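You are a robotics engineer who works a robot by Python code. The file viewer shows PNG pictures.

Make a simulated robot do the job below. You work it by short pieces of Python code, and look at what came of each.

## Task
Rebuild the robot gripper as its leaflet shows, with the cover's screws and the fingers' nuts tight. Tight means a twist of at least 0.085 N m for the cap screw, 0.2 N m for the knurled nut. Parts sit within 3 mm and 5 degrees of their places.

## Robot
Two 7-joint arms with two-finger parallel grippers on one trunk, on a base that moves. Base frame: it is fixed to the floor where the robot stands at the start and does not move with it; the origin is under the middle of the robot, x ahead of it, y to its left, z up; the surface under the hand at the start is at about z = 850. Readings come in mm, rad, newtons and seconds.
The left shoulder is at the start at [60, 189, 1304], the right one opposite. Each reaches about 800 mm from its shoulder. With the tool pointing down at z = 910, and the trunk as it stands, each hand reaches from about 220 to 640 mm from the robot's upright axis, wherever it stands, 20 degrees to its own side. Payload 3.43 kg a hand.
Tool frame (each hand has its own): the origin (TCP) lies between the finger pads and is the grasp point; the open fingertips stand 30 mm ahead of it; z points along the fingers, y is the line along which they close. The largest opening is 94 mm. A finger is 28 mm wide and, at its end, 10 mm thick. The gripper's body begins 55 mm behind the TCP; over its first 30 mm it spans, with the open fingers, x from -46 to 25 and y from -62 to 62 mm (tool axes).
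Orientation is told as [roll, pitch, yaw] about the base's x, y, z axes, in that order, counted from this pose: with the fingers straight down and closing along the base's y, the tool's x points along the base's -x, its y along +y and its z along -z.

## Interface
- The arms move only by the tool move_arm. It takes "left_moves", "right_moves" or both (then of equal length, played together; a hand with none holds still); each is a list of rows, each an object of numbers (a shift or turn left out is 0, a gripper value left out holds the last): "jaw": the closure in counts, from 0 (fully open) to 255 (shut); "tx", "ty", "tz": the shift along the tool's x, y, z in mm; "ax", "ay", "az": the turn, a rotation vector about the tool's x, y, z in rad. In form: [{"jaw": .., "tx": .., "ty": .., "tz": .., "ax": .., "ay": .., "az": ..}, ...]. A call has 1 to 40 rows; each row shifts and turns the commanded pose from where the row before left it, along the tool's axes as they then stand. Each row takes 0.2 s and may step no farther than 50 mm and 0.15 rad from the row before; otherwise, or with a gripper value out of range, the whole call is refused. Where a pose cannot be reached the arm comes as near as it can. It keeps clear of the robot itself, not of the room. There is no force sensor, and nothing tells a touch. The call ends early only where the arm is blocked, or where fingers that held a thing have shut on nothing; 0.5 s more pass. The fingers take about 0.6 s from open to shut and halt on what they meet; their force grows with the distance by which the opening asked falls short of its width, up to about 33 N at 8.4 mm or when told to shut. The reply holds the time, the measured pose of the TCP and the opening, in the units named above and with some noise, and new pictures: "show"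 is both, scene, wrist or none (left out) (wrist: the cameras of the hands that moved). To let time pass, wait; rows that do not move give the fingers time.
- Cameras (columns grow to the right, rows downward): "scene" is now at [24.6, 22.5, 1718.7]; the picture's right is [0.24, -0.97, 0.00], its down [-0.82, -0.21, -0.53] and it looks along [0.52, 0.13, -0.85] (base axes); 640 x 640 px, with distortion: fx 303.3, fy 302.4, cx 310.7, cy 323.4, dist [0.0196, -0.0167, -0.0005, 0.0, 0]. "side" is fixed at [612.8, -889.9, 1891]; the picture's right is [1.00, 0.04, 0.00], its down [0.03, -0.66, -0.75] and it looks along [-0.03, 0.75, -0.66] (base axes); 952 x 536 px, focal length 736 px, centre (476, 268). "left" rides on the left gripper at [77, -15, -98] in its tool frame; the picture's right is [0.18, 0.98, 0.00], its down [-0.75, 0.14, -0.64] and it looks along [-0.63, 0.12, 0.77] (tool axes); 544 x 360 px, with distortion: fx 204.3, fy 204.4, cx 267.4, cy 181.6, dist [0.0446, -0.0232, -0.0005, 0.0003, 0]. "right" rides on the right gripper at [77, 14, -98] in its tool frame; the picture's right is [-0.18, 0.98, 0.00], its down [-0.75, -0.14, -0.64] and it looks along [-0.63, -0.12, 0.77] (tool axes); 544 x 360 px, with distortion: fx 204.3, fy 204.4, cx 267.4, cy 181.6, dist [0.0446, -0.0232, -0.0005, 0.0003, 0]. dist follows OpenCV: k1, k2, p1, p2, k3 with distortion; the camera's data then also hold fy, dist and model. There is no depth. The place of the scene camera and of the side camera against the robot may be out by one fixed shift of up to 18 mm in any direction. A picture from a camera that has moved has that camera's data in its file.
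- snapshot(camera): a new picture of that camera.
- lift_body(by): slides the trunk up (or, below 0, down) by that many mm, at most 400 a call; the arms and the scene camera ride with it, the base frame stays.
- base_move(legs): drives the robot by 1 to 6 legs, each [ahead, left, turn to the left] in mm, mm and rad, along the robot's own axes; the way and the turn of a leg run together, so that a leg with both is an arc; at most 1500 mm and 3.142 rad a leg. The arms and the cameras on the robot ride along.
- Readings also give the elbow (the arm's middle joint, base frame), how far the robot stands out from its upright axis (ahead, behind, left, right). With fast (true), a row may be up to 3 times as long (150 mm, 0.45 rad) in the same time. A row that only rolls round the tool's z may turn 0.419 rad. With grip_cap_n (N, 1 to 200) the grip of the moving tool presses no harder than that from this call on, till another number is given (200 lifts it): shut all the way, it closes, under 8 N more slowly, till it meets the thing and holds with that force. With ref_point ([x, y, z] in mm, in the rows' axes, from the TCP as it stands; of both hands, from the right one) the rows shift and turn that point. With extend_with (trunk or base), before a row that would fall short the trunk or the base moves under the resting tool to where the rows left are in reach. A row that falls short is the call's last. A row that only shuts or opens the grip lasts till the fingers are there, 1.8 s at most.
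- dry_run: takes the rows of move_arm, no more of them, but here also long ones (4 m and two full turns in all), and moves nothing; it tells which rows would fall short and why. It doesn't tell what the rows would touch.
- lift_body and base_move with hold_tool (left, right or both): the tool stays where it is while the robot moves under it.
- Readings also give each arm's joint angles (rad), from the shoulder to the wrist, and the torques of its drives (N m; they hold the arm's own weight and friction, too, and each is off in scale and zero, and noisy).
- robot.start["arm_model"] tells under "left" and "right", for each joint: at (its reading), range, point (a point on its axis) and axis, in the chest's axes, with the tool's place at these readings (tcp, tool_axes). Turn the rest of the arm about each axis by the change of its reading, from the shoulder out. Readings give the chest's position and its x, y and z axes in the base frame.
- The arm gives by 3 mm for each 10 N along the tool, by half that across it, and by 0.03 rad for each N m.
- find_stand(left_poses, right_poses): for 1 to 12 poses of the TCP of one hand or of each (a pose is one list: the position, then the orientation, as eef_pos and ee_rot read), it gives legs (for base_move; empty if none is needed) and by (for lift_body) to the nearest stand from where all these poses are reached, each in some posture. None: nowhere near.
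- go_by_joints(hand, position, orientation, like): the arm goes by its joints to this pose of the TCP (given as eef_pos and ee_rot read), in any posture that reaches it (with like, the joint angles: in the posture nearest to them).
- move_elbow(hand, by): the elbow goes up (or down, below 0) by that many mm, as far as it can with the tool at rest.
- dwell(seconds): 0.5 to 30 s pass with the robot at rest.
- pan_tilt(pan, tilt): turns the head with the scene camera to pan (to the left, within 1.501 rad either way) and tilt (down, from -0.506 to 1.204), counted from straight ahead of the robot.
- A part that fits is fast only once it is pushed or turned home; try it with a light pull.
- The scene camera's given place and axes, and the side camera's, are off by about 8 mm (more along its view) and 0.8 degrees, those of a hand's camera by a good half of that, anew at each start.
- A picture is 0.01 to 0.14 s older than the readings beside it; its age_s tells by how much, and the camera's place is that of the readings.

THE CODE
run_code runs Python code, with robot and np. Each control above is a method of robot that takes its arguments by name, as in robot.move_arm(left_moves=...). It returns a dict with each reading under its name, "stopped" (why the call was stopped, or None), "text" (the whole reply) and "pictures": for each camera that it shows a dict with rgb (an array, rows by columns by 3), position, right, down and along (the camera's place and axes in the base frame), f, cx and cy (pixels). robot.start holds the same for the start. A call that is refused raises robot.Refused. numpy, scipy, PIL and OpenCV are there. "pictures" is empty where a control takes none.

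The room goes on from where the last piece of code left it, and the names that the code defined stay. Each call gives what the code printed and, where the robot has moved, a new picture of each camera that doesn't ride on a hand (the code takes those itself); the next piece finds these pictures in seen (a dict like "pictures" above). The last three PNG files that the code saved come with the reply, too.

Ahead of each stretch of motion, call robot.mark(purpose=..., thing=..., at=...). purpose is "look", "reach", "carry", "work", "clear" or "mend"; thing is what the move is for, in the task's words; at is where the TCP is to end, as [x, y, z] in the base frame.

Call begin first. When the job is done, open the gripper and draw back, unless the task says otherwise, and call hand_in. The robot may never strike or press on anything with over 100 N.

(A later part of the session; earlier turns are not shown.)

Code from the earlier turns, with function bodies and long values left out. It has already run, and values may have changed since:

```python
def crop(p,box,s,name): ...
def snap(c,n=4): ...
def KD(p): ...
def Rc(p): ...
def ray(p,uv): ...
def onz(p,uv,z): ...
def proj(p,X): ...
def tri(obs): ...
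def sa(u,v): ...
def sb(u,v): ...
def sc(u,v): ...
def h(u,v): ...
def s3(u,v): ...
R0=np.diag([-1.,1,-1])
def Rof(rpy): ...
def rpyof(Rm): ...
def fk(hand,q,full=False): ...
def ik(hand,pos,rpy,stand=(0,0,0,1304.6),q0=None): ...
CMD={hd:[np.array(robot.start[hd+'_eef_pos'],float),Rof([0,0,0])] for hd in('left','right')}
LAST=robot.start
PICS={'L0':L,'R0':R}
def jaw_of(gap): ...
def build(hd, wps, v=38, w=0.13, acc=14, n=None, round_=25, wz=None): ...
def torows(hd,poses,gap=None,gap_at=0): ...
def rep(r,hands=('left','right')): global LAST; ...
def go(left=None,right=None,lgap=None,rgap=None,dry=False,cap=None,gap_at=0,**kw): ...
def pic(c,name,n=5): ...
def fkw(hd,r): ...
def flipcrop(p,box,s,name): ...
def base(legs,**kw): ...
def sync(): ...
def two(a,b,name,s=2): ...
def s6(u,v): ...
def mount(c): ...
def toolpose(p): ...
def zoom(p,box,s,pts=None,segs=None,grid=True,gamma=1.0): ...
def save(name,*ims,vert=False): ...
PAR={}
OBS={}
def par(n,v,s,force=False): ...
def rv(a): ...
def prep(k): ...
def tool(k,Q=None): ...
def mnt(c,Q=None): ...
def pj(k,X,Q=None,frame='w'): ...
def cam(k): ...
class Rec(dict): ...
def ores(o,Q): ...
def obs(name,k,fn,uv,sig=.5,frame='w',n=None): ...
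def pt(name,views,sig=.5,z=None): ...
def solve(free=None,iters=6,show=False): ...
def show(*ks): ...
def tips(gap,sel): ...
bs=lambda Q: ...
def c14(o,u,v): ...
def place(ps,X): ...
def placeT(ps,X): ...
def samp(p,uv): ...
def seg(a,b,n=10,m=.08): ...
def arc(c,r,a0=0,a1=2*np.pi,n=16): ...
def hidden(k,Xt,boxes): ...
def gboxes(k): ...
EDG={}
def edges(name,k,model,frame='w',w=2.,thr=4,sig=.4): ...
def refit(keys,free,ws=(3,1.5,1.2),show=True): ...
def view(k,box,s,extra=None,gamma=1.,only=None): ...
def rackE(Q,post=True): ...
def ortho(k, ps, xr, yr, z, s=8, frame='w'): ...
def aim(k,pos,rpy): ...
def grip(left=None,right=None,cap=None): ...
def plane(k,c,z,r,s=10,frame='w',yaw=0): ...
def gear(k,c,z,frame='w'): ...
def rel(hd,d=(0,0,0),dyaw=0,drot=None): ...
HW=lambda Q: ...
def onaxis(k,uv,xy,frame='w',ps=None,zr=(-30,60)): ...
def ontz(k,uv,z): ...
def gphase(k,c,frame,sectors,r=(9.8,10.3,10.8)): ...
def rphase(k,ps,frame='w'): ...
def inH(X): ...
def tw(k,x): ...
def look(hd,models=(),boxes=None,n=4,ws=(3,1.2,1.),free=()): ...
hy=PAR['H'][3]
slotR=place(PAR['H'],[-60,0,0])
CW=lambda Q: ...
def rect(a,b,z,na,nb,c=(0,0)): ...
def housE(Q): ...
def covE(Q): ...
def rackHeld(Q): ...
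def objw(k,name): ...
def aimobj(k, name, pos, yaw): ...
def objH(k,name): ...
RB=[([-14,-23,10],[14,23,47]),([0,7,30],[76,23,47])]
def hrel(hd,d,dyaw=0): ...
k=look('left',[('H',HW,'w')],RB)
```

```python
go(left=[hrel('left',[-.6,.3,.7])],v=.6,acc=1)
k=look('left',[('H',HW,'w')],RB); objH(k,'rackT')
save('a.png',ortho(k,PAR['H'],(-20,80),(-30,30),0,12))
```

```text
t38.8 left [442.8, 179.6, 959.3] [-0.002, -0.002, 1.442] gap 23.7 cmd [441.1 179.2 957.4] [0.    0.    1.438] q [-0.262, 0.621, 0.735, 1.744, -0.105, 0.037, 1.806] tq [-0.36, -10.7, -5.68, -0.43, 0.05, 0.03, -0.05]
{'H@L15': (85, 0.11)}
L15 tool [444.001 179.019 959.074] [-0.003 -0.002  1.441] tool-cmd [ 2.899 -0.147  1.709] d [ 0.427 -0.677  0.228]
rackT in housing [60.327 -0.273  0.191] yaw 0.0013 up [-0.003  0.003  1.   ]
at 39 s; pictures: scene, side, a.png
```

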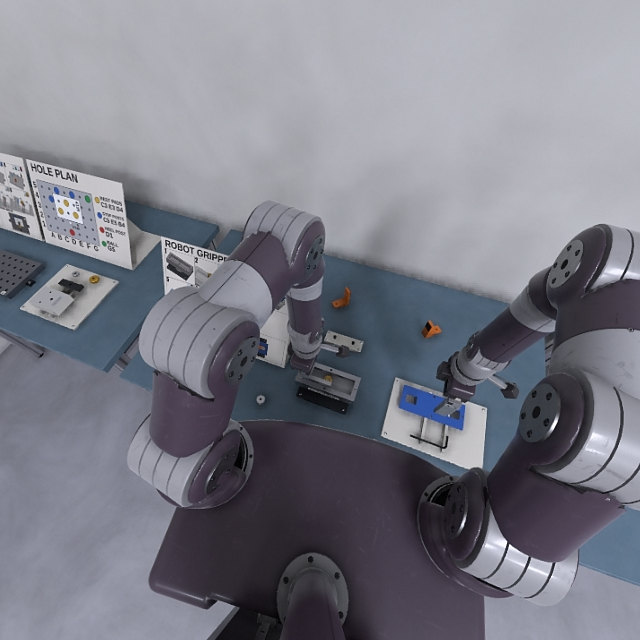

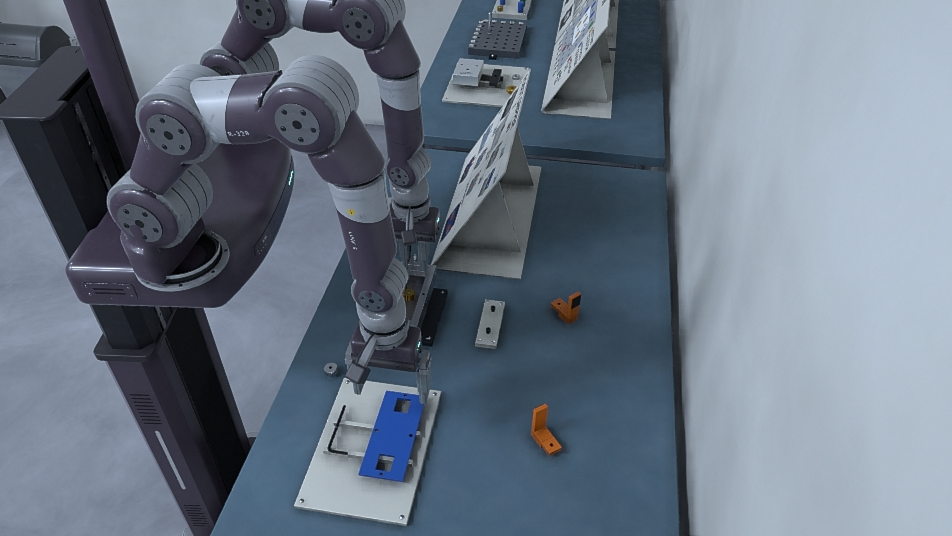

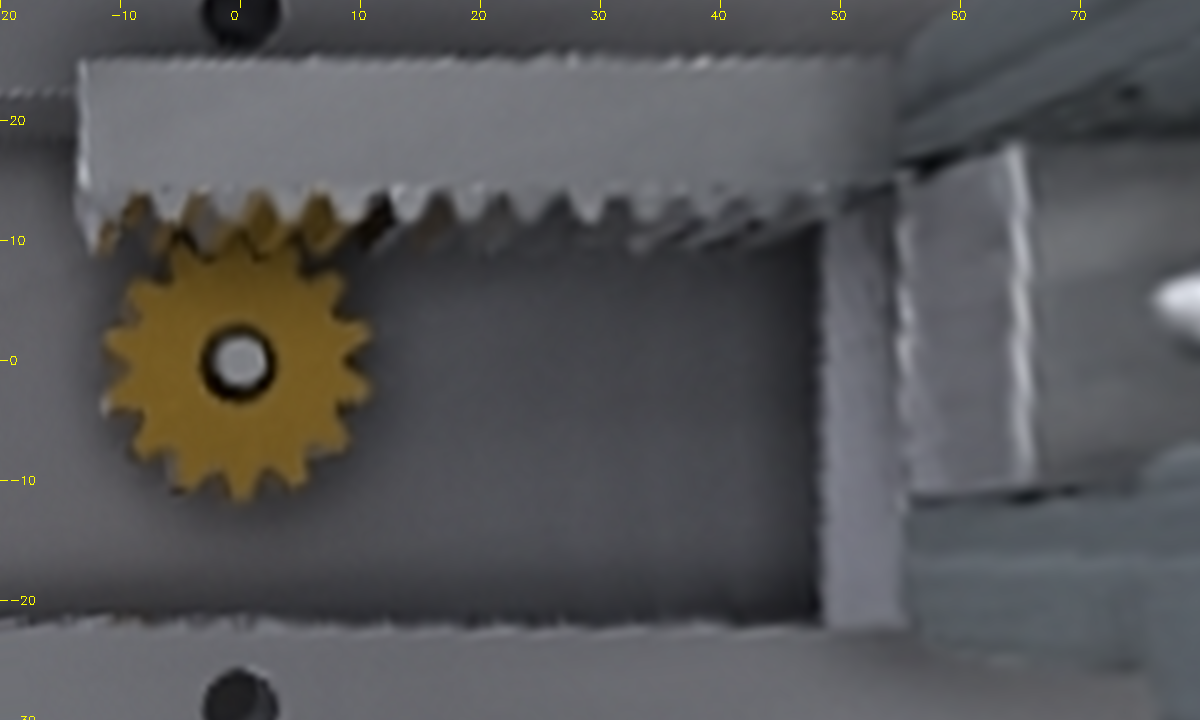

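```python
go(left=[hrel('left',[-.2,0,.9])],v=.5,acc=1)
k=look('left',[('H',HW,'w')],RB); objH(k,'rackT')
```

```text
t39.6 left [442.8, 178.3, 958.5] [-0.001, -0.003, 1.441] gap 23.7 cmd [441.1 179.  958.3] [0.    0.    1.438] q [-0.265, 0.621, 0.733, 1.745, -0.101, 0.042, 1.806] tq [-0.01, -11.81, -6.47, 0.12, 0.08, 0.21, -0.1]
{'H@L16': (85, 0.2)}
L16 tool [443.186 178.458 958.871] [-0.001 -0.004  1.44 ] tool-cmd [ 2.11  -0.51   0.606] d [-0.365 -0.254  0.277]
rackT in housing [59.74   0.565 -0.012] yaw -0.0 up [-0.001  0.001  1.   ]
at 40 s; pictures: scene, side
```

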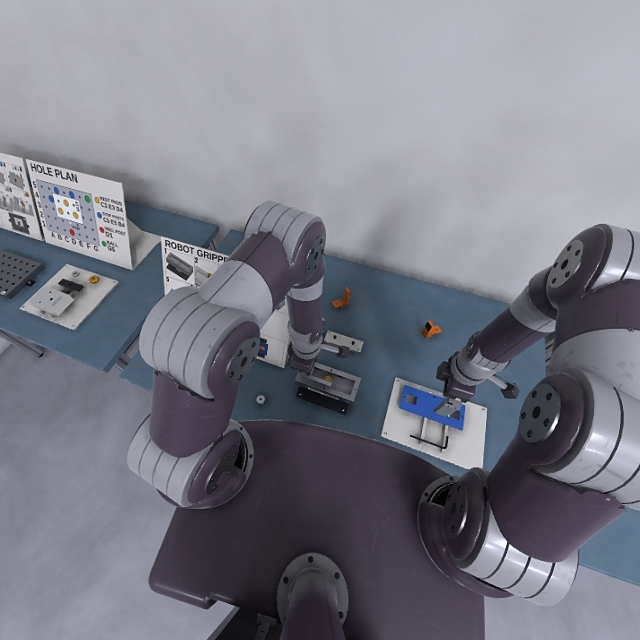

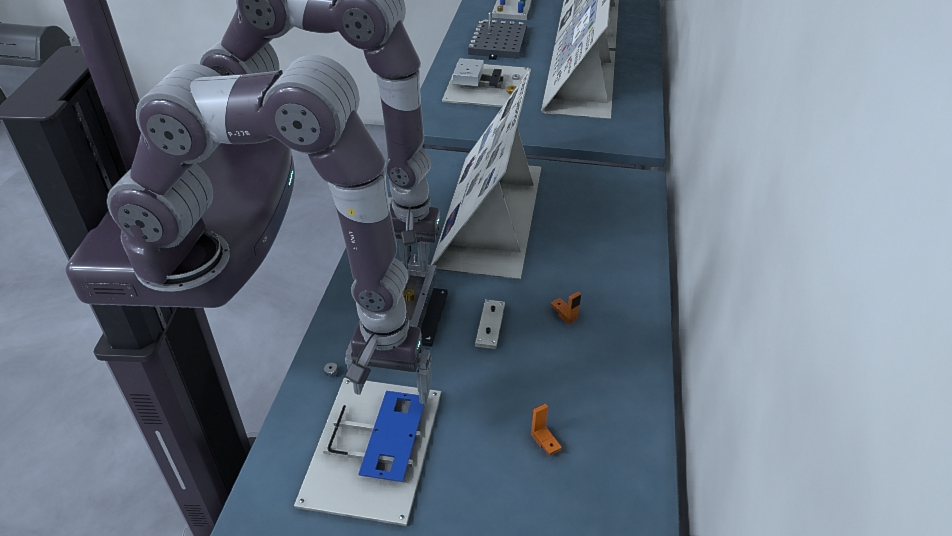

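```python
go(left=[hrel('left',[0,-.2,-3.5])],v=1.2,acc=1)
k=look('left',[('H',HW,'w')],RB); o,_=objH(k,'rackT')
if o[2]<-2.2:
    go(left=[hrel('left',[.1,-.3,-13.6-o[2]-.8])],v=4,acc=2)
    k=look('left',[('H',HW,'w')],RB); o,_=objH(k,'rackT')
save('a.png',ortho(k,PAR['H'],(-20,80),(-30,30),-1,10))
```

```text
t40.9 left [445.0, 178.7, 954.9] [0.001, -0.003, 1.44] gap 23.7 cmd [441.3 178.9 954.8] [0.    0.    1.438] q [-0.265, 0.634, 0.735, 1.737, -0.101, 0.038, 1.806] tq [0.05, -12.56, -6.71, -0.38, 0.03, 0.06, 0.0]
{'H@L17': (85, 0.11)}
L17 tool [443.638 178.156 955.673] [ 0.001 -0.004  1.44 ] tool-cmd [ 2.363 -0.785  0.909] d [-0.678  0.026  0.352]
rackT in housing [59.479  0.144 -3.209] yaw 0.0004 up [0.001 0.001 1.   ]
t42.0 left [443.8, 179.7, 944.5] [0.001, -0.003, 1.44] gap 23.7 cmd [441.6 179.  943.6] [0.    0.    1.438] q [-0.264, 0.658, 0.756, 1.696, -0.115, 0.031, 1.819] tq [0.56, -10.55, -5.77, -0.08, 0.09, 0.06, -0.11]
{'H@L18': (86, 0.11)}
L18 tool [443.807 178.357 945.287] [ 0.002 -0.004  1.439] tool-cmd [ 2.222 -0.645  1.713] d [-0.643 -1.023  0.236]
rackT in housing [ 59.738   0.044 -13.596] yaw -0.0009 up [0.002 0.    1.   ]
at 42 s; pictures: scene, side, a.png
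```

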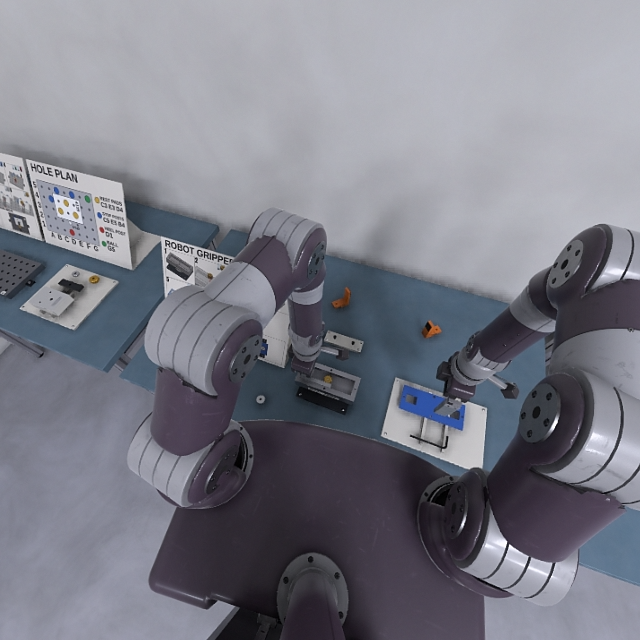

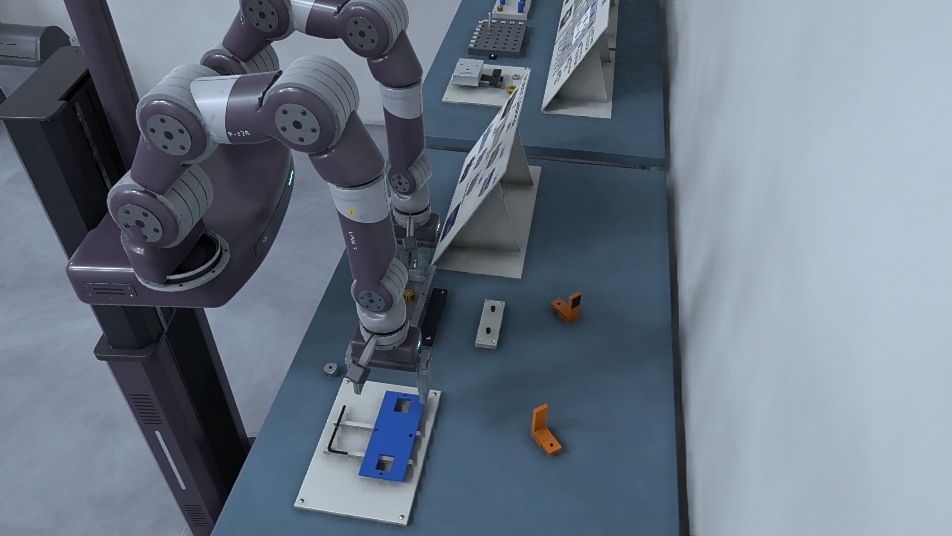

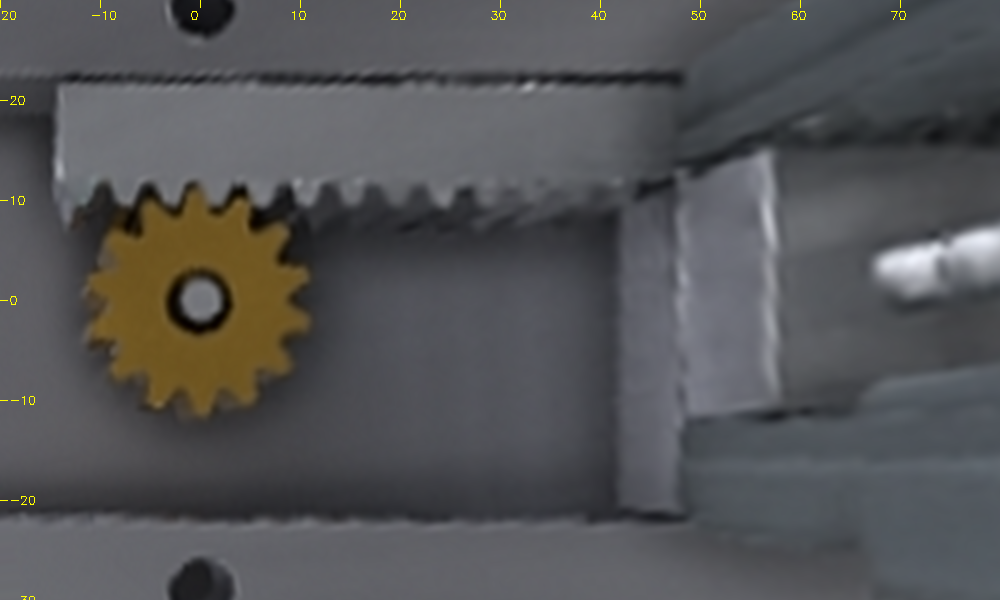

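```python
c=cam('L0'); X=onz(c,[(270+21.0,40+46.3),(270+70,40+52.8),(270+25.5,40+17)],862.7); d=X[1]-X[0]; a=np.arctan2(d[1],d[0])
par('rack1w',[*(X[0]+rv([0,0,a])@[12,21.6,0])[:2],850,a],[5,5,.7,.1])
edges('rack1','L0',lambda Q:place(Q['rack1w'],rackE(Q)),sig=1.); refit(['rack1@L0'],['rack1w'],ws=(1.5,1)); show('rack1w')
def untilt(hd):
    z=-fk(hd,LAST[hd+'_joint angles'])[1][:,2]; up=np.array([-.0016,-.0012,1.]); t=np.cross(up,z)
    y=rpyof(CMD[hd][1])[2]; CMD[hd][1]=rv(t)@Rof([0,0,y]); print('tilt',t)
robot.mark(purpose='clear',thing='rack',at=[444,178,1000])
grip(left=44)
untilt('left')
r1=PAR['rack1w']
kw=dict(left=[rel('left',[0,0,60]),([360,425,1000],[0,0,r1[3]-np.pi+.4]),([r1[0]-1.5,r1[1]+1,940],[0,0,r1[3]-np.pi])],w=.145,round_=20)
go(dry=True,**kw)
robot.mark(purpose='reach',thing='second rack',at=[r1[0],r1[1],896])
go(**kw)
R1W=lambda Q:place(Q['rack1w'],rackE(Q))
k=look('left',[('rack1',R1W,'w')],free=['rack1w']); show('rack1w')
save('a.png',view(k,(215,0,350,170),5))
```

```text
{'rack1@L0': (83, 0.1)}
rack1w [343.754 458.196 850.034   1.641] sd [0.286 0.36  0.684 0.009]
t42.6 left [443.2, 177.6, 945.4] [0.005, -0.004, 1.439] gap 43.5 cmd [441.6 179.  943.6] [0.    0.    1.438] q [-0.264, 0.66, 0.757, 1.696, -0.117, 0.031, 1.819] tq [-0.04, -12.41, -5.88, -0.61, 0.0, 0.18, -0.01]
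tilt [0.004 0.001 0.   ]
24 every row is in reach
t48.8 left [342.8, 459.7, 938.4] [0.001, -0.005, -1.497] gap 43.5 cmd [342.3 459.2 940. ] [ 0.     0.    -1.501] q [0.813, 0.552, 0.934, 1.656, -1.466, -0.003, -0.846] tq [0.06, -10.68, -5.97, 0.02, 0.08, 0.1, -0.05]
{'rack1@L19': (83, 0.1)}
L19 tool [343.816 459.266 939.054] [ 0.001 -0.004 -1.497] tool-cmd [ 1.562  0.07  -0.946] d [-0.074 -0.239  0.306]
rack1w [343.88  458.345 849.685   1.644] sd [0.233 0.313 0.499 0.002]
at 49 s; pictures: scene, side, a.png
```

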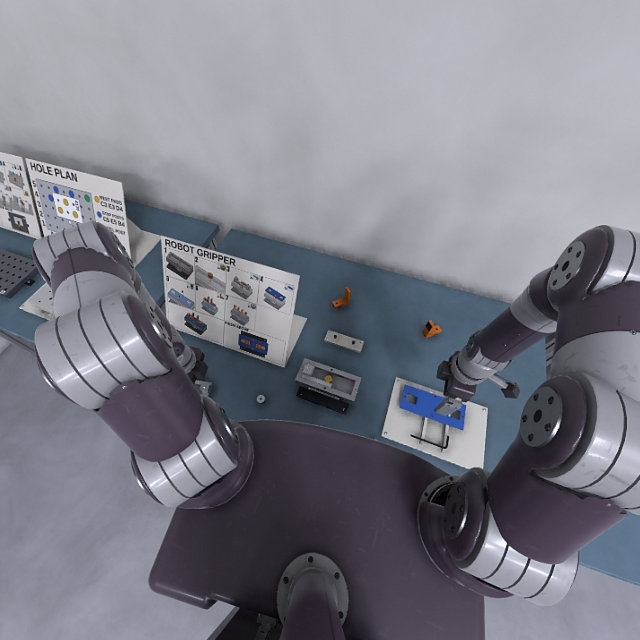

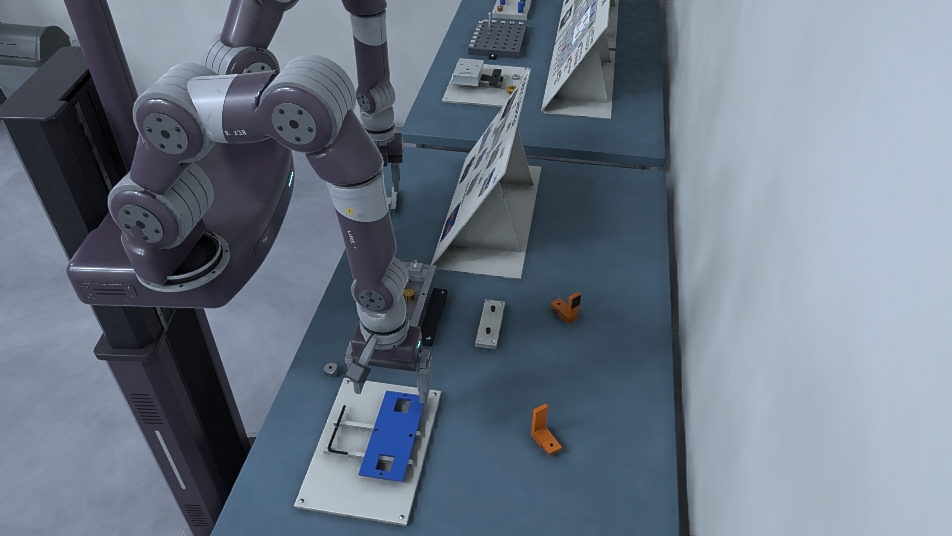

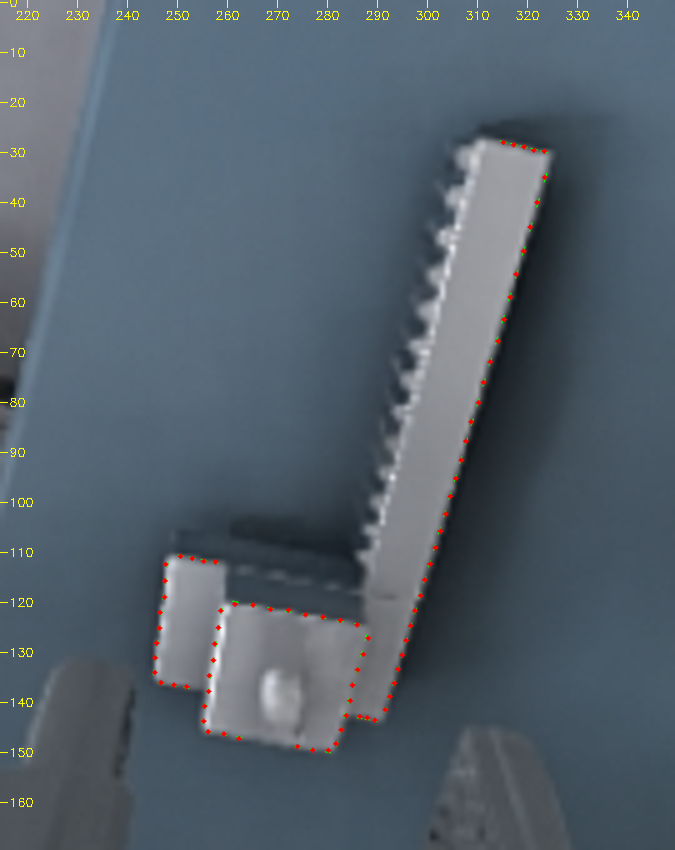

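```python
def aimp(k,pos,yaw=None):
    t,Rt=tool(k); c,Rm=PICS[k]['cmd']; dy=0 if yaw is None else (yaw-rpyof(Rt)[2]+np.pi)%(2*np.pi)-np.pi
    return (np.array(pos,float)+c-t,rv([0,0,dy])@Rm)
r1=PAR['rack1w']
go(left=[aimp(k,[r1[0],r1[1],895.5],r1[3]-np.pi)],acc=8)
k=look('left',[('rack1',R1W,'w')])
o=(r1[:3]-tool(k)[0])@tool(k)[1]@R0; print(o)
if np.abs(o[:2]).max()<2.5:
    grip(left=0,cap=25)
    k=look('left')
    par('rackU',[o[0],0,o[2],np.pi,0,0],[3,3,.4,.02,.004,.006])
    RUT=lambda Q:placeT(Q['rackU'],rackHeld(Q))
    edges('rackU',k,RUT,frame='t',sig=.6); refit(['rackU@'+k],['rackU']); show('rackU')
    kw=dict(left=[rel('left',[0,0,60]),([375,330,1005],[0,0,-1.55]),([slotR[0]-1.5,slotR[1]+30,1010],[0,0,hy-np.pi]),([slotR[0]-1.5,slotR[1]+1,975],[0,0,hy-np.pi])])
    go(dry=True,**kw)
```

```text
t49.9 left [341.7, 457.7, 894.3] [0.001, -0.007, -1.497] gap 43.5 cmd [342.3 458.3 896.4] [ 0.     0.    -1.501] q [0.813, 0.614, 1.121, 1.41, -1.461, -0.003, -0.852] tq [-0.01, -11.24, -5.7, -0.39, 0.07, 0.07, -0.06]
{'rack1@L20': (72, 0.11)}
L20 tool [341.677 457.114 894.977] [ 0.001 -0.006 -1.498] tool-cmd [-0.641 -1.162 -1.469] d [-0.343 -0.928  0.506]
[ -1.356   2.255 -45.286]
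t51.1 left [342.3, 457.0, 896.8] [-0.001, -0.007, -1.497] gap 23.8 cmd [342.3 458.3 896.4] [ 0.     0.    -1.501] q [0.812, 0.621, 1.105, 1.421, -1.459, -0.002, -0.85] tq [-0.53, -10.71, -5.12, -0.36, 0.13, 0.18, -0.04]
L21 tool [342.942 457.009 896.092] [-0.002 -0.006 -1.497] tool-cmd [ 0.624 -1.266 -0.355] d [0. 0. 0.]
{'rackU@L21': (62, 0.1)}
rackU [ -1.4324  -0.2309 -45.6429   3.138    0.0001  -0.0011] sd [0.117 0.18  0.228 0.003 0.004 0.005]
15 every row is in reach
at 51 s; pictures: scene, side
```

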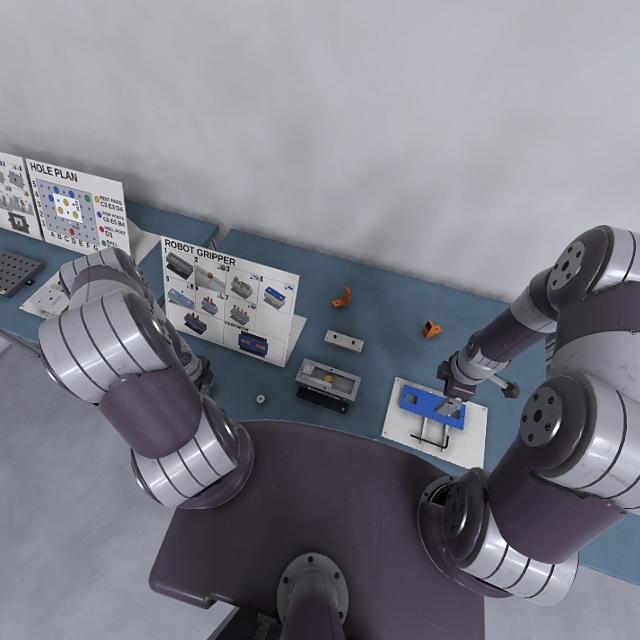

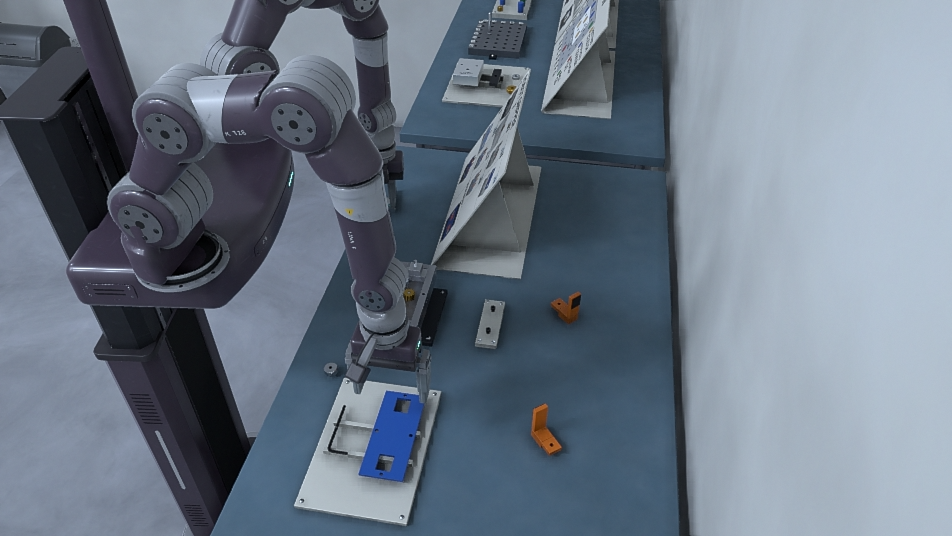

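```python
robot.mark(purpose='carry',thing='second rack',at=[*slotR[:2],945])
kw=dict(left=[rel('left',[0,0,60]),([385,330,1012],[0,0,-1.55]),([slotR[0]-1.5,slotR[1]+25,1012],[0,0,hy-np.pi]),([slotR[0]-1.5,slotR[1],972],[0,0,hy-np.pi])])
go(**kw)
k=look('left',[('H',HW,'w'),('rackU',RUT,'t')],RB,free=['rackU']); show('rackU'); objH(k,'rackU')
print(gphase(k,place(PAR['H'],PAR['pinH']),'w',[PAR['H'][3]+np.pi/2,PAR['H'][3]+1.5*np.pi]))
save('a.png',view(k,(200,0,400,200),5))
```

```text
t57.6 left [429.4, 59.7, 972.2] [-0.003, -0.007, -1.696] gap 23.8 cmd [426.9  59.4 972. ] [ 0.     0.    -1.699] q [-0.611, 0.853, 0.269, 1.92, 0.077, 0.094, -1.161] tq [0.11, -13.93, -6.69, -0.88, 0.09, 0.13, -0.09]
{'H@L22': (79, 0.17), 'rackU@L22': (54, 0.19)}
L22 tool [430.124  60.141 972.358] [-0.001 -0.008 -1.695] tool-cmd [3.223 0.75  0.358] d [0.471 0.918 0.278]
rackU [ -1.3268  -0.2314 -45.7098   3.1382  -0.0002  -0.0011] sd [0.091 0.121 0.189 0.002 0.004 0.004]
rackU in housing [-58.274  -1.517  13.433] yaw 0.0015 up [0.003 0.009 1.   ]
[-0.007 -0.005]
at 58 s; pictures: scene, side, a.png
```

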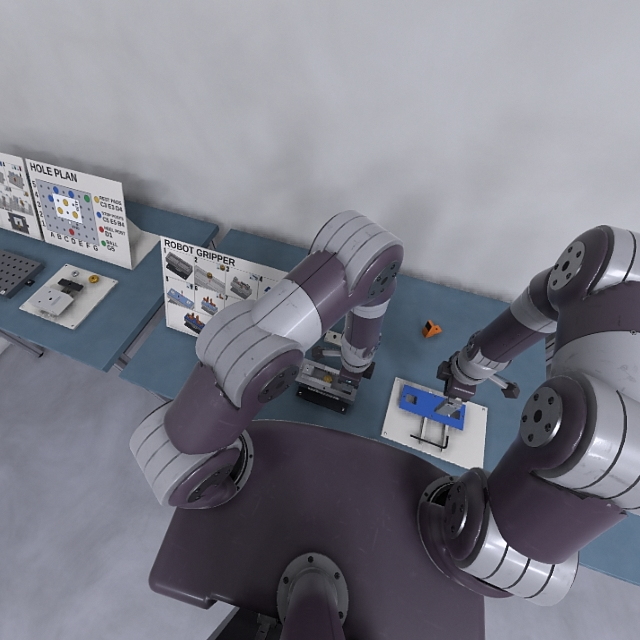

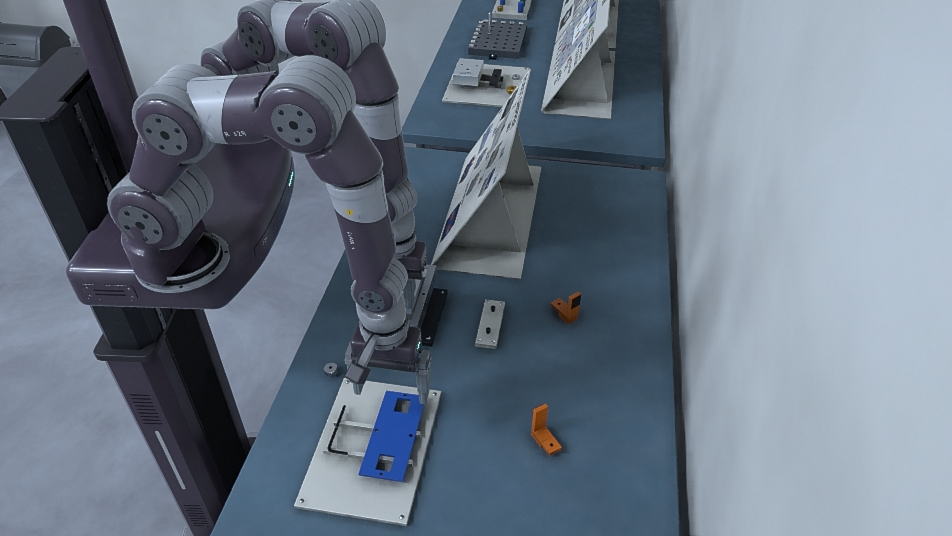

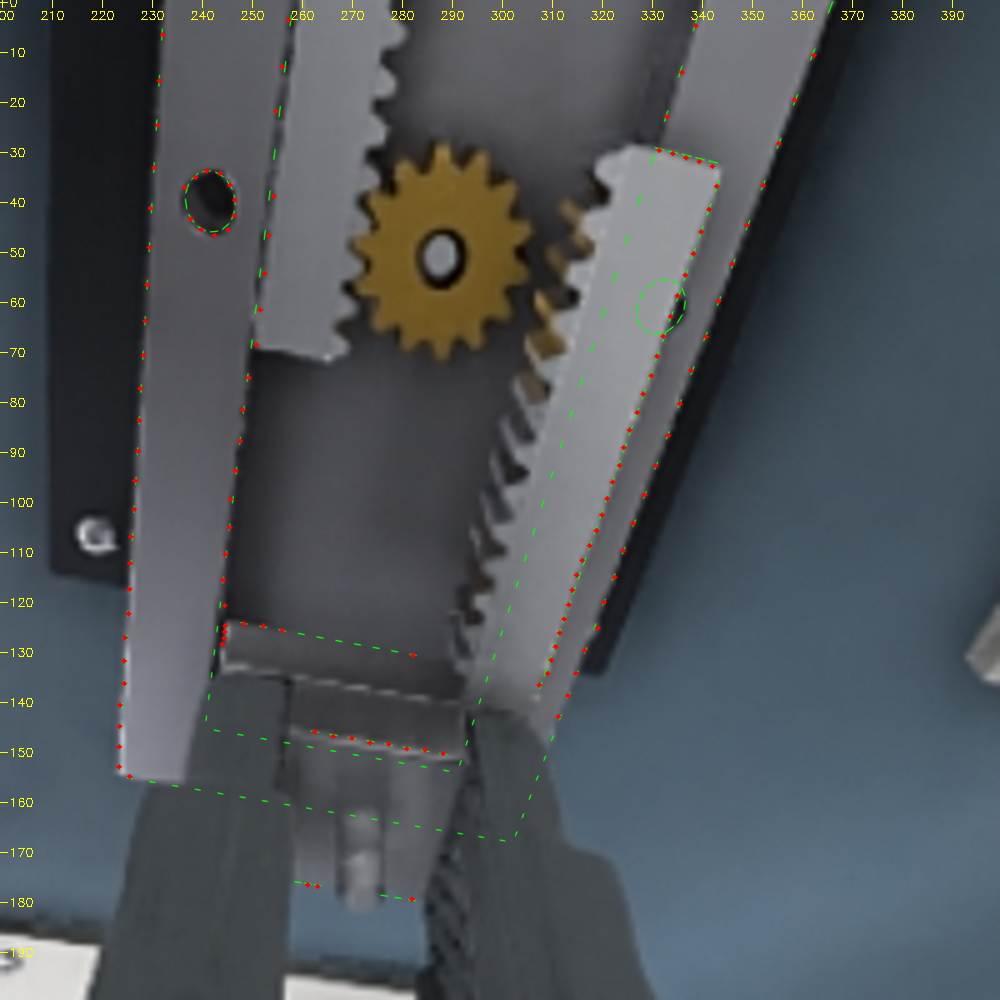

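```python
def aimobjL(k,name,pos,yaw):
    o,A=objw(k,name); Rz=rv([0,0,yaw])@A.T; t,_=tool(k); c,Rm=PICS[k]['cmd']
    return (c+np.array(pos)+Rz@(t-o)-t,Rz@Rm)
go(left=[aimobjL(k,'rackU',place(PAR['H'],[-59.8,-.1,2.0]),PAR['H'][3])],v=4,acc=2)
k=look('left',[('H',HW,'w')],RB); objH(k,'rackU')
save('a.png',ortho(k,PAR['H'],(-75,25),(-30,30),-.5,10))
```

```text
t58.6 left [428.7, 57.9, 961.4] [0.002, 0.003, -1.695] gap 23.8 cmd [425.2  57.6 960.6] [ 0.002  0.009 -1.701] q [-0.625, 0.89, 0.267, 1.904, -0.052, 0.079, -1.018] tq [-0.14, -14.37, -6.62, -0.71, 0.01, 0.09, -0.05]
{'H@L23': (84, 0.21)}
L23 tool [428.322  58.722 961.271] [ 0.002  0.003 -1.695] tool-cmd [3.149 1.075 0.715] d [-0.552  0.695 -0.145]
rackU in housing [-59.379  -0.056   2.359] yaw 0.0021 up [-0.002 -0.002  1.   ]
at 59 s; pictures: scene, side, a.png
```

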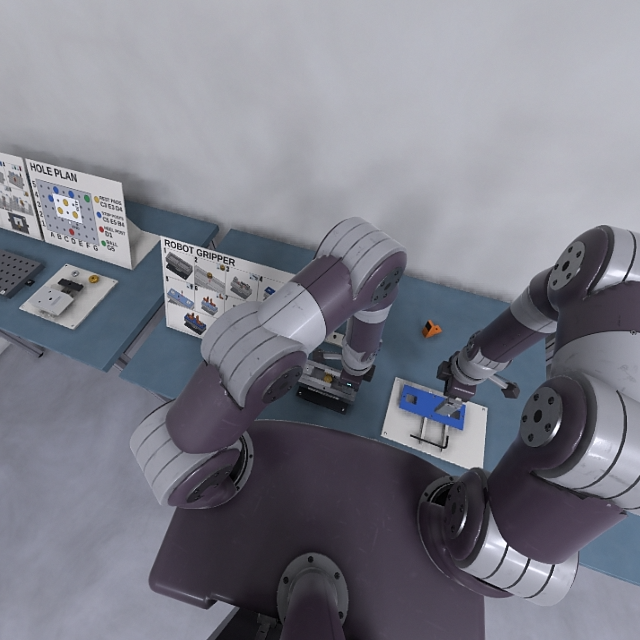

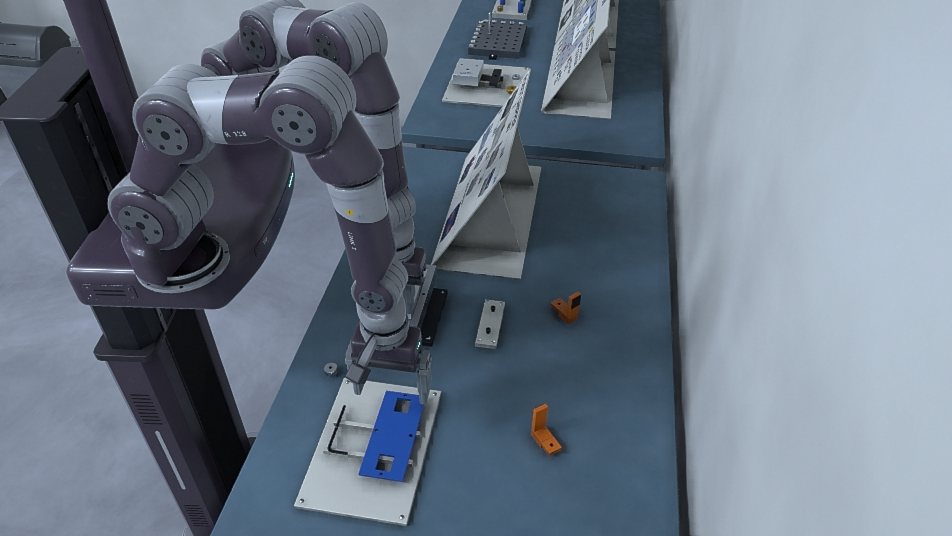

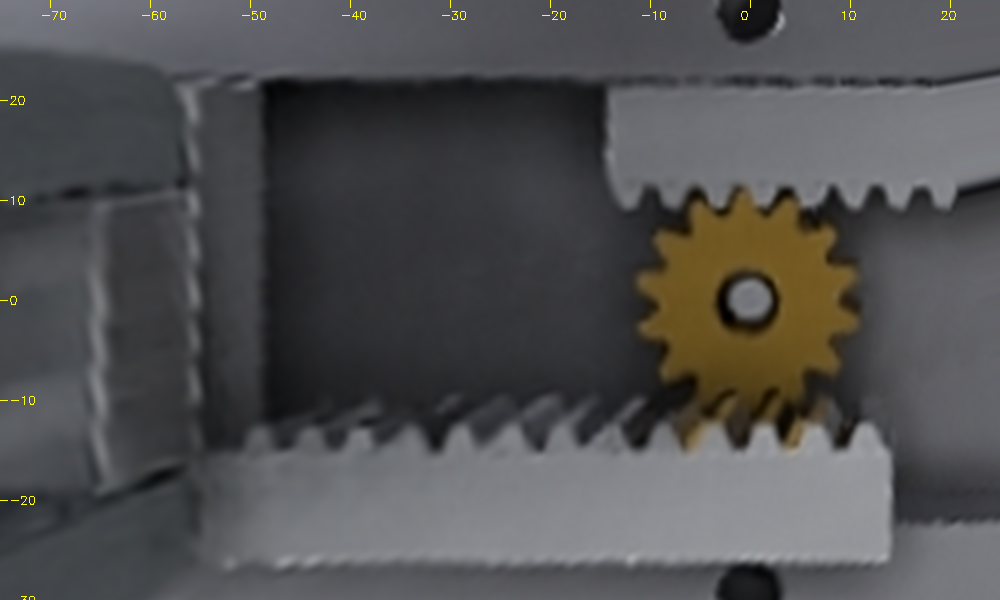

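```python
go(left=[hrel('left',[-.35,0,-3.6])],v=1.2,acc=1)
k=look('left',[('H',HW,'w')],RB); o,_=objH(k,'rackU')
if o[2]<-.6:
    go(left=[hrel('left',[0,0,-2.5])],v=1.3,acc=1.3)
    k=look('left',[('H',HW,'w')],RB); o,_=objH(k,'rackU')
if o[2]<-2.4:
    go(left=[hrel('left',[0,0,-13.6-o[2]-.8])],v=4,acc=2)
    k=look('left',[('H',HW,'w')],RB); o,_=objH(k,'rackU')
save('a.png',ortho(k,PAR['H'],(-75,25),(-30,30),-1,8))
```

```text
t59.6 left [428.1, 57.0, 958.1] [0.001, 0.01, -1.693] gap 23.8 cmd [425.1  57.3 957. ] [ 0.002  0.009 -1.701] q [-0.63, 0.897, 0.274, 1.89, -0.099, 0.084, -0.967] tq [-1.05, -13.43, -6.78, -1.14, 0.63, -0.51, -0.29]
{'H@L24': (86, 0.16)}
L24 tool [428.234  58.014 958.59 ] [ 0.     0.009 -1.693] tool-cmd [3.106 0.715 1.634] d [-0.296  0.192  0.319]
rackU in housing [-59.83    0.019  -0.312] yaw 0.0035 up [-0.001 -0.008  1.   ]
at 60 s; pictures: scene, side, a.png
```

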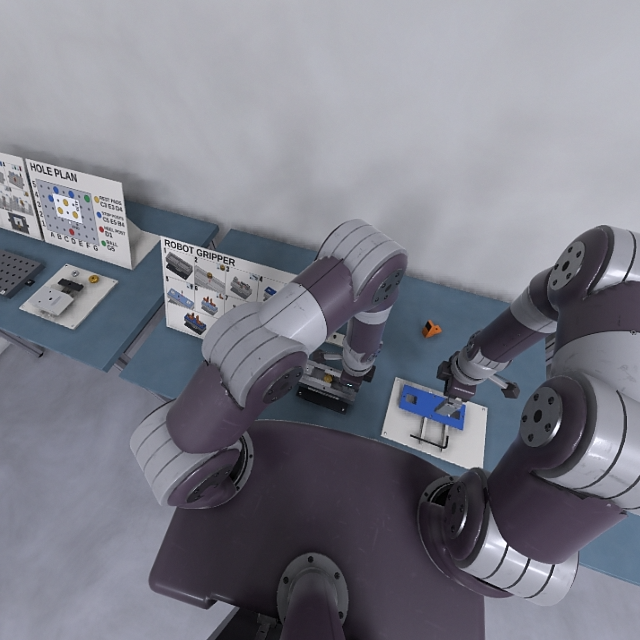

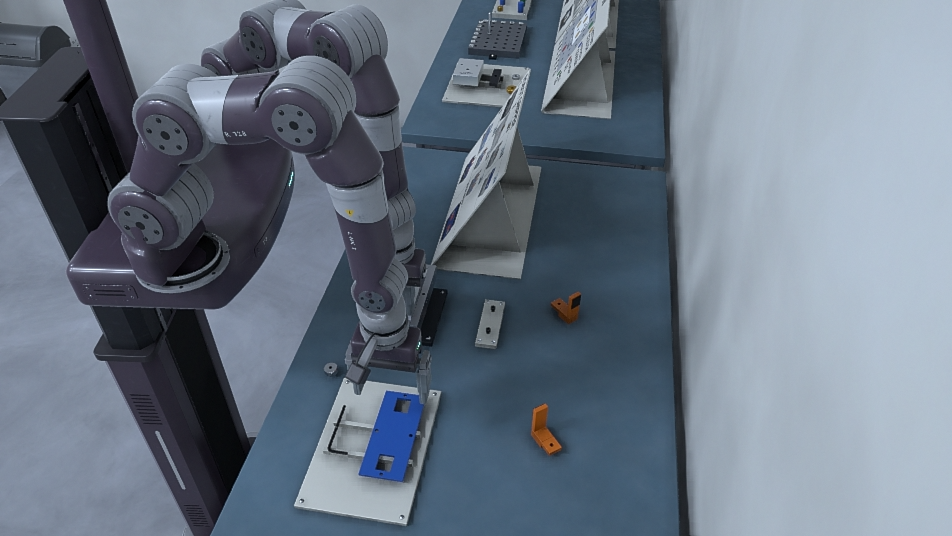

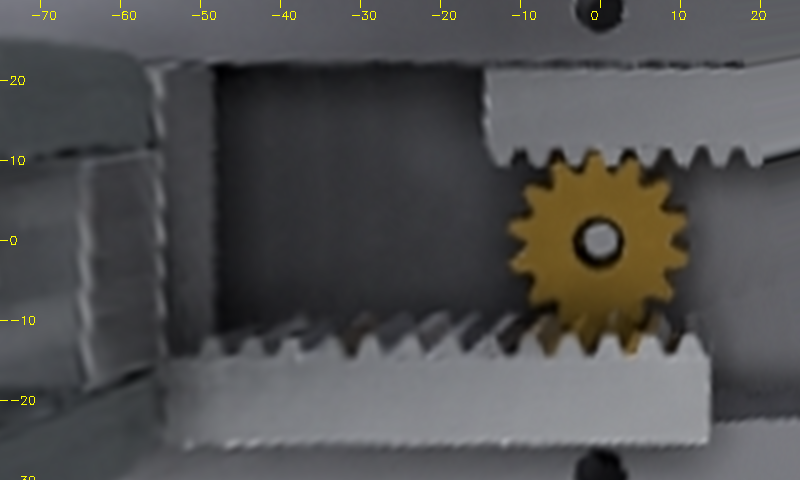

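```python
k=look('left',[('H',HW,'w')],RB,n=8); o,_=objH(k,'rackU'); print(toolpose(PICS[k])[0],rpyof(toolpose(PICS[k])[1]),toolpose(PICS['L24'])[0],rpyof(toolpose(PICS['L24'])[1]))
for kk in('L21','L22','L23','L24',k):
    par('tmp',PAR['rackU'],[3,3,.4,.02,.004,.03],force=True)
    edges('tmp',kk,lambda Q:placeT(Q['tmp'],rackHeld(Q)),frame='t',sig=.6); refit(['tmp@'+kk],['tmp'],ws=(1.2,1),show=False); show('tmp'); OBS.pop('tmp@'+kk); EDG.pop('tmp@'+kk)
save('a.png',zoom(PICS[k],(235,20,355,150),9,gamma=.7))
```

```text
{'H@L25': (87, 0.15)}
L25 tool [428.226  57.985 958.582] [ 0.     0.009 -1.693] tool-cmd [3.098 0.685 1.626] d [-0.304  0.163  0.312]
rackU in housing [-59.86    0.023  -0.319] yaw 0.0035 up [-0.001 -0.008  1.   ]
[428.961  58.644 958.44 ] [-0.     0.009 -1.693] [428.961  58.644 958.44 ] [-0.     0.009 -1.693]
tmp [ -1.3933  -0.1908 -45.7796   3.1382  -0.0001  -0.0009] sd [0.131 0.184 0.249 0.004 0.004 0.008]
tmp [ -1.1581  -0.2793 -45.7601   3.1369  -0.0003  -0.0034] sd [0.153 0.18  0.281 0.004 0.004 0.009]
tmp [ -1.2766  -0.349  -45.791    3.1362  -0.0001   0.0004] sd [0.133 0.196 0.263 0.004 0.004 0.008]
tmp [ -1.3403  -0.4626 -45.7383   3.1347  -0.0001   0.0017] sd [0.134 0.211 0.269 0.004 0.004 0.008]
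tmp [ -1.3318  -0.4522 -45.7264   3.1346  -0.0001   0.0012] sd [0.135 0.21  0.267 0.004 0.004 0.008]
at 60 s; pictures: a.png
```

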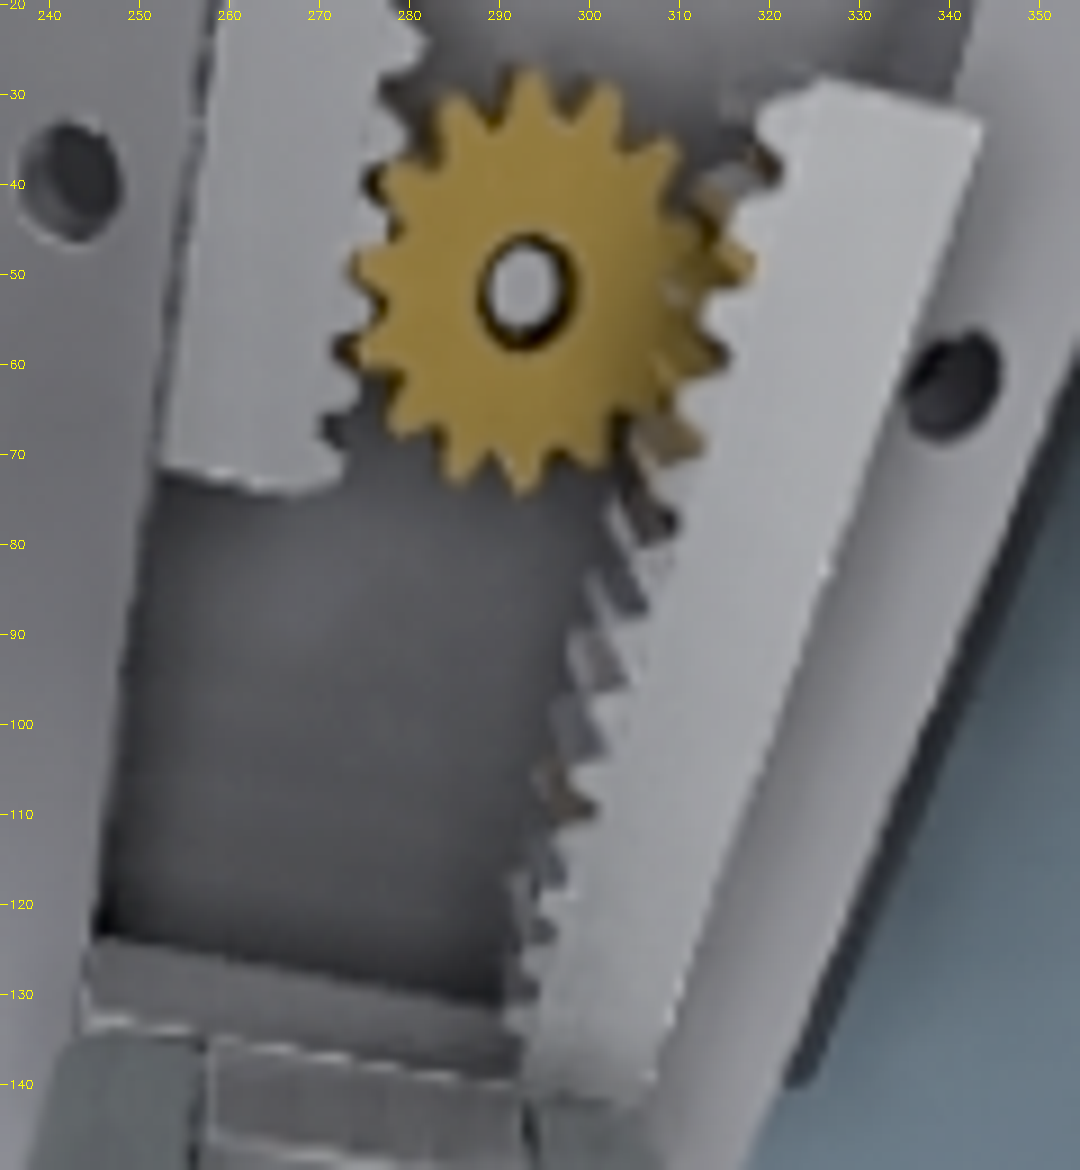

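```python
p_,R_=hrel('left',[.35,-.45,.6])
go(left=[(p_,rv([-.003,0,0])@R_)],v=.4,acc=1)
k=look('left',[('H',HW,'w')],RB); o,_=objH(k,'rackU')
```

```text
t60.6 left [428.5, 57.0, 958.1] [-0.001, 0.008, -1.693] gap 23.8 cmd [425.6  57.6 957.6] [ 0.002  0.006 -1.701] q [-0.627, 0.899, 0.269, 1.892, -0.068, 0.086, -1.002] tq [-0.22, -14.87, -7.66, -1.62, -0.29, -0.66, 0.29]
{'H@L26': (86, 0.23)}
L26 tool [428.458  57.918 958.467] [-0.001  0.007 -1.695] tool-cmd [2.839 0.33  0.911] d [-0.166  0.991 -0.009]
rackU in housing [-60.004  -0.172  -0.439] yaw 0.0017 up [ 0.    -0.006  1.   ]
at 61 s; pictures: scene, side
```

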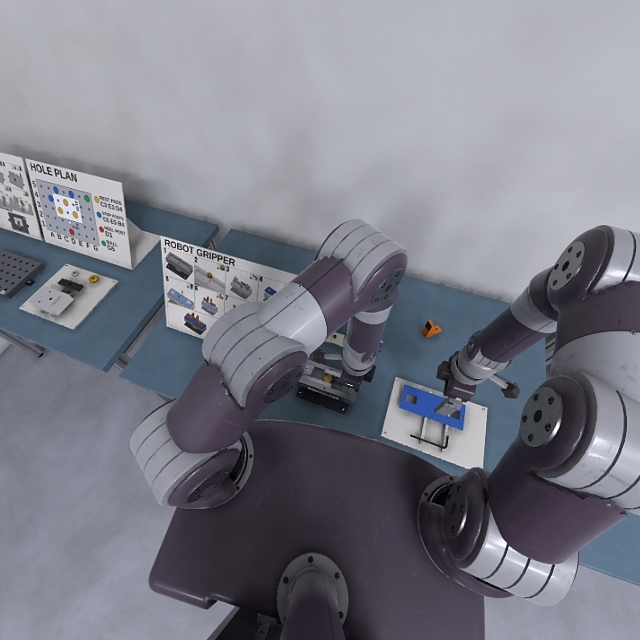

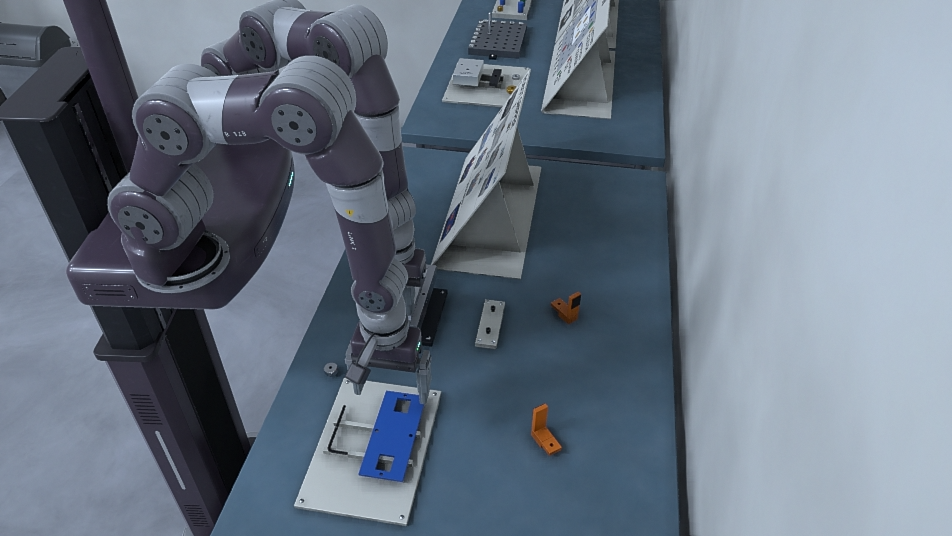

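```python
go(left=[hrel('left',[.15,.25,-3])],v=1.,acc=1.)
k=look('left',[('H',HW,'w')],RB); o,_=objH(k,'rackU')
if o[2]<-2.4:
    go(left=[hrel('left',[.1,.2,-13.6-o[2]-.8])],v=4,acc=2)
    k=look('left',[('H',HW,'w')],RB); o,_=objH(k,'rackU')
save('a.png',ortho(k,PAR['H'],(-75,25),(-30,30),-1,8))
```

```text
t61.6 left [427.7, 58.2, 953.7] [0.001, 0.003, -1.695] gap 23.8 cmd [425.4  57.8 954.6] [ 0.002  0.006 -1.701] q [-0.627, 0.909, 0.274, 1.888, -0.061, 0.068, -1.009] tq [-0.41, -14.75, -6.6, -0.67, 0.06, 0.13, -0.02]
{'H@L27': (87, 0.19)}
L27 tool [428.109  58.182 954.035] [ 0.001  0.003 -1.695] tool-cmd [ 2.718  0.413 -0.522] d [-0.656  0.21   0.881]
rackU in housing [-59.963   0.127  -4.877] yaw 0.0016 up [-0.001 -0.002  1.   ]
t62.6 left [426.9, 57.9, 946.8] [0.001, 0.005, -1.696] gap 23.8 cmd [425.2  57.9 945. ] [ 0.002  0.006 -1.701] q [-0.628, 0.93, 0.281, 1.868, -0.084, 0.063, -0.986] tq [-0.85, -14.81, -7.21, -1.1, 0.16, -0.29, 0.04]
{'H@L28': (87, 0.18)}
L28 tool [427.957  58.206 946.712] [ 0.     0.004 -1.696] tool-cmd [2.752 0.311 1.679] d [ 0.553  0.49  -0.201]
rackU in housing [-59.903   0.319 -12.198] yaw 0.0003 up [-0.    -0.003  1.   ]
at 63 s; pictures: scene, side, a.png
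```

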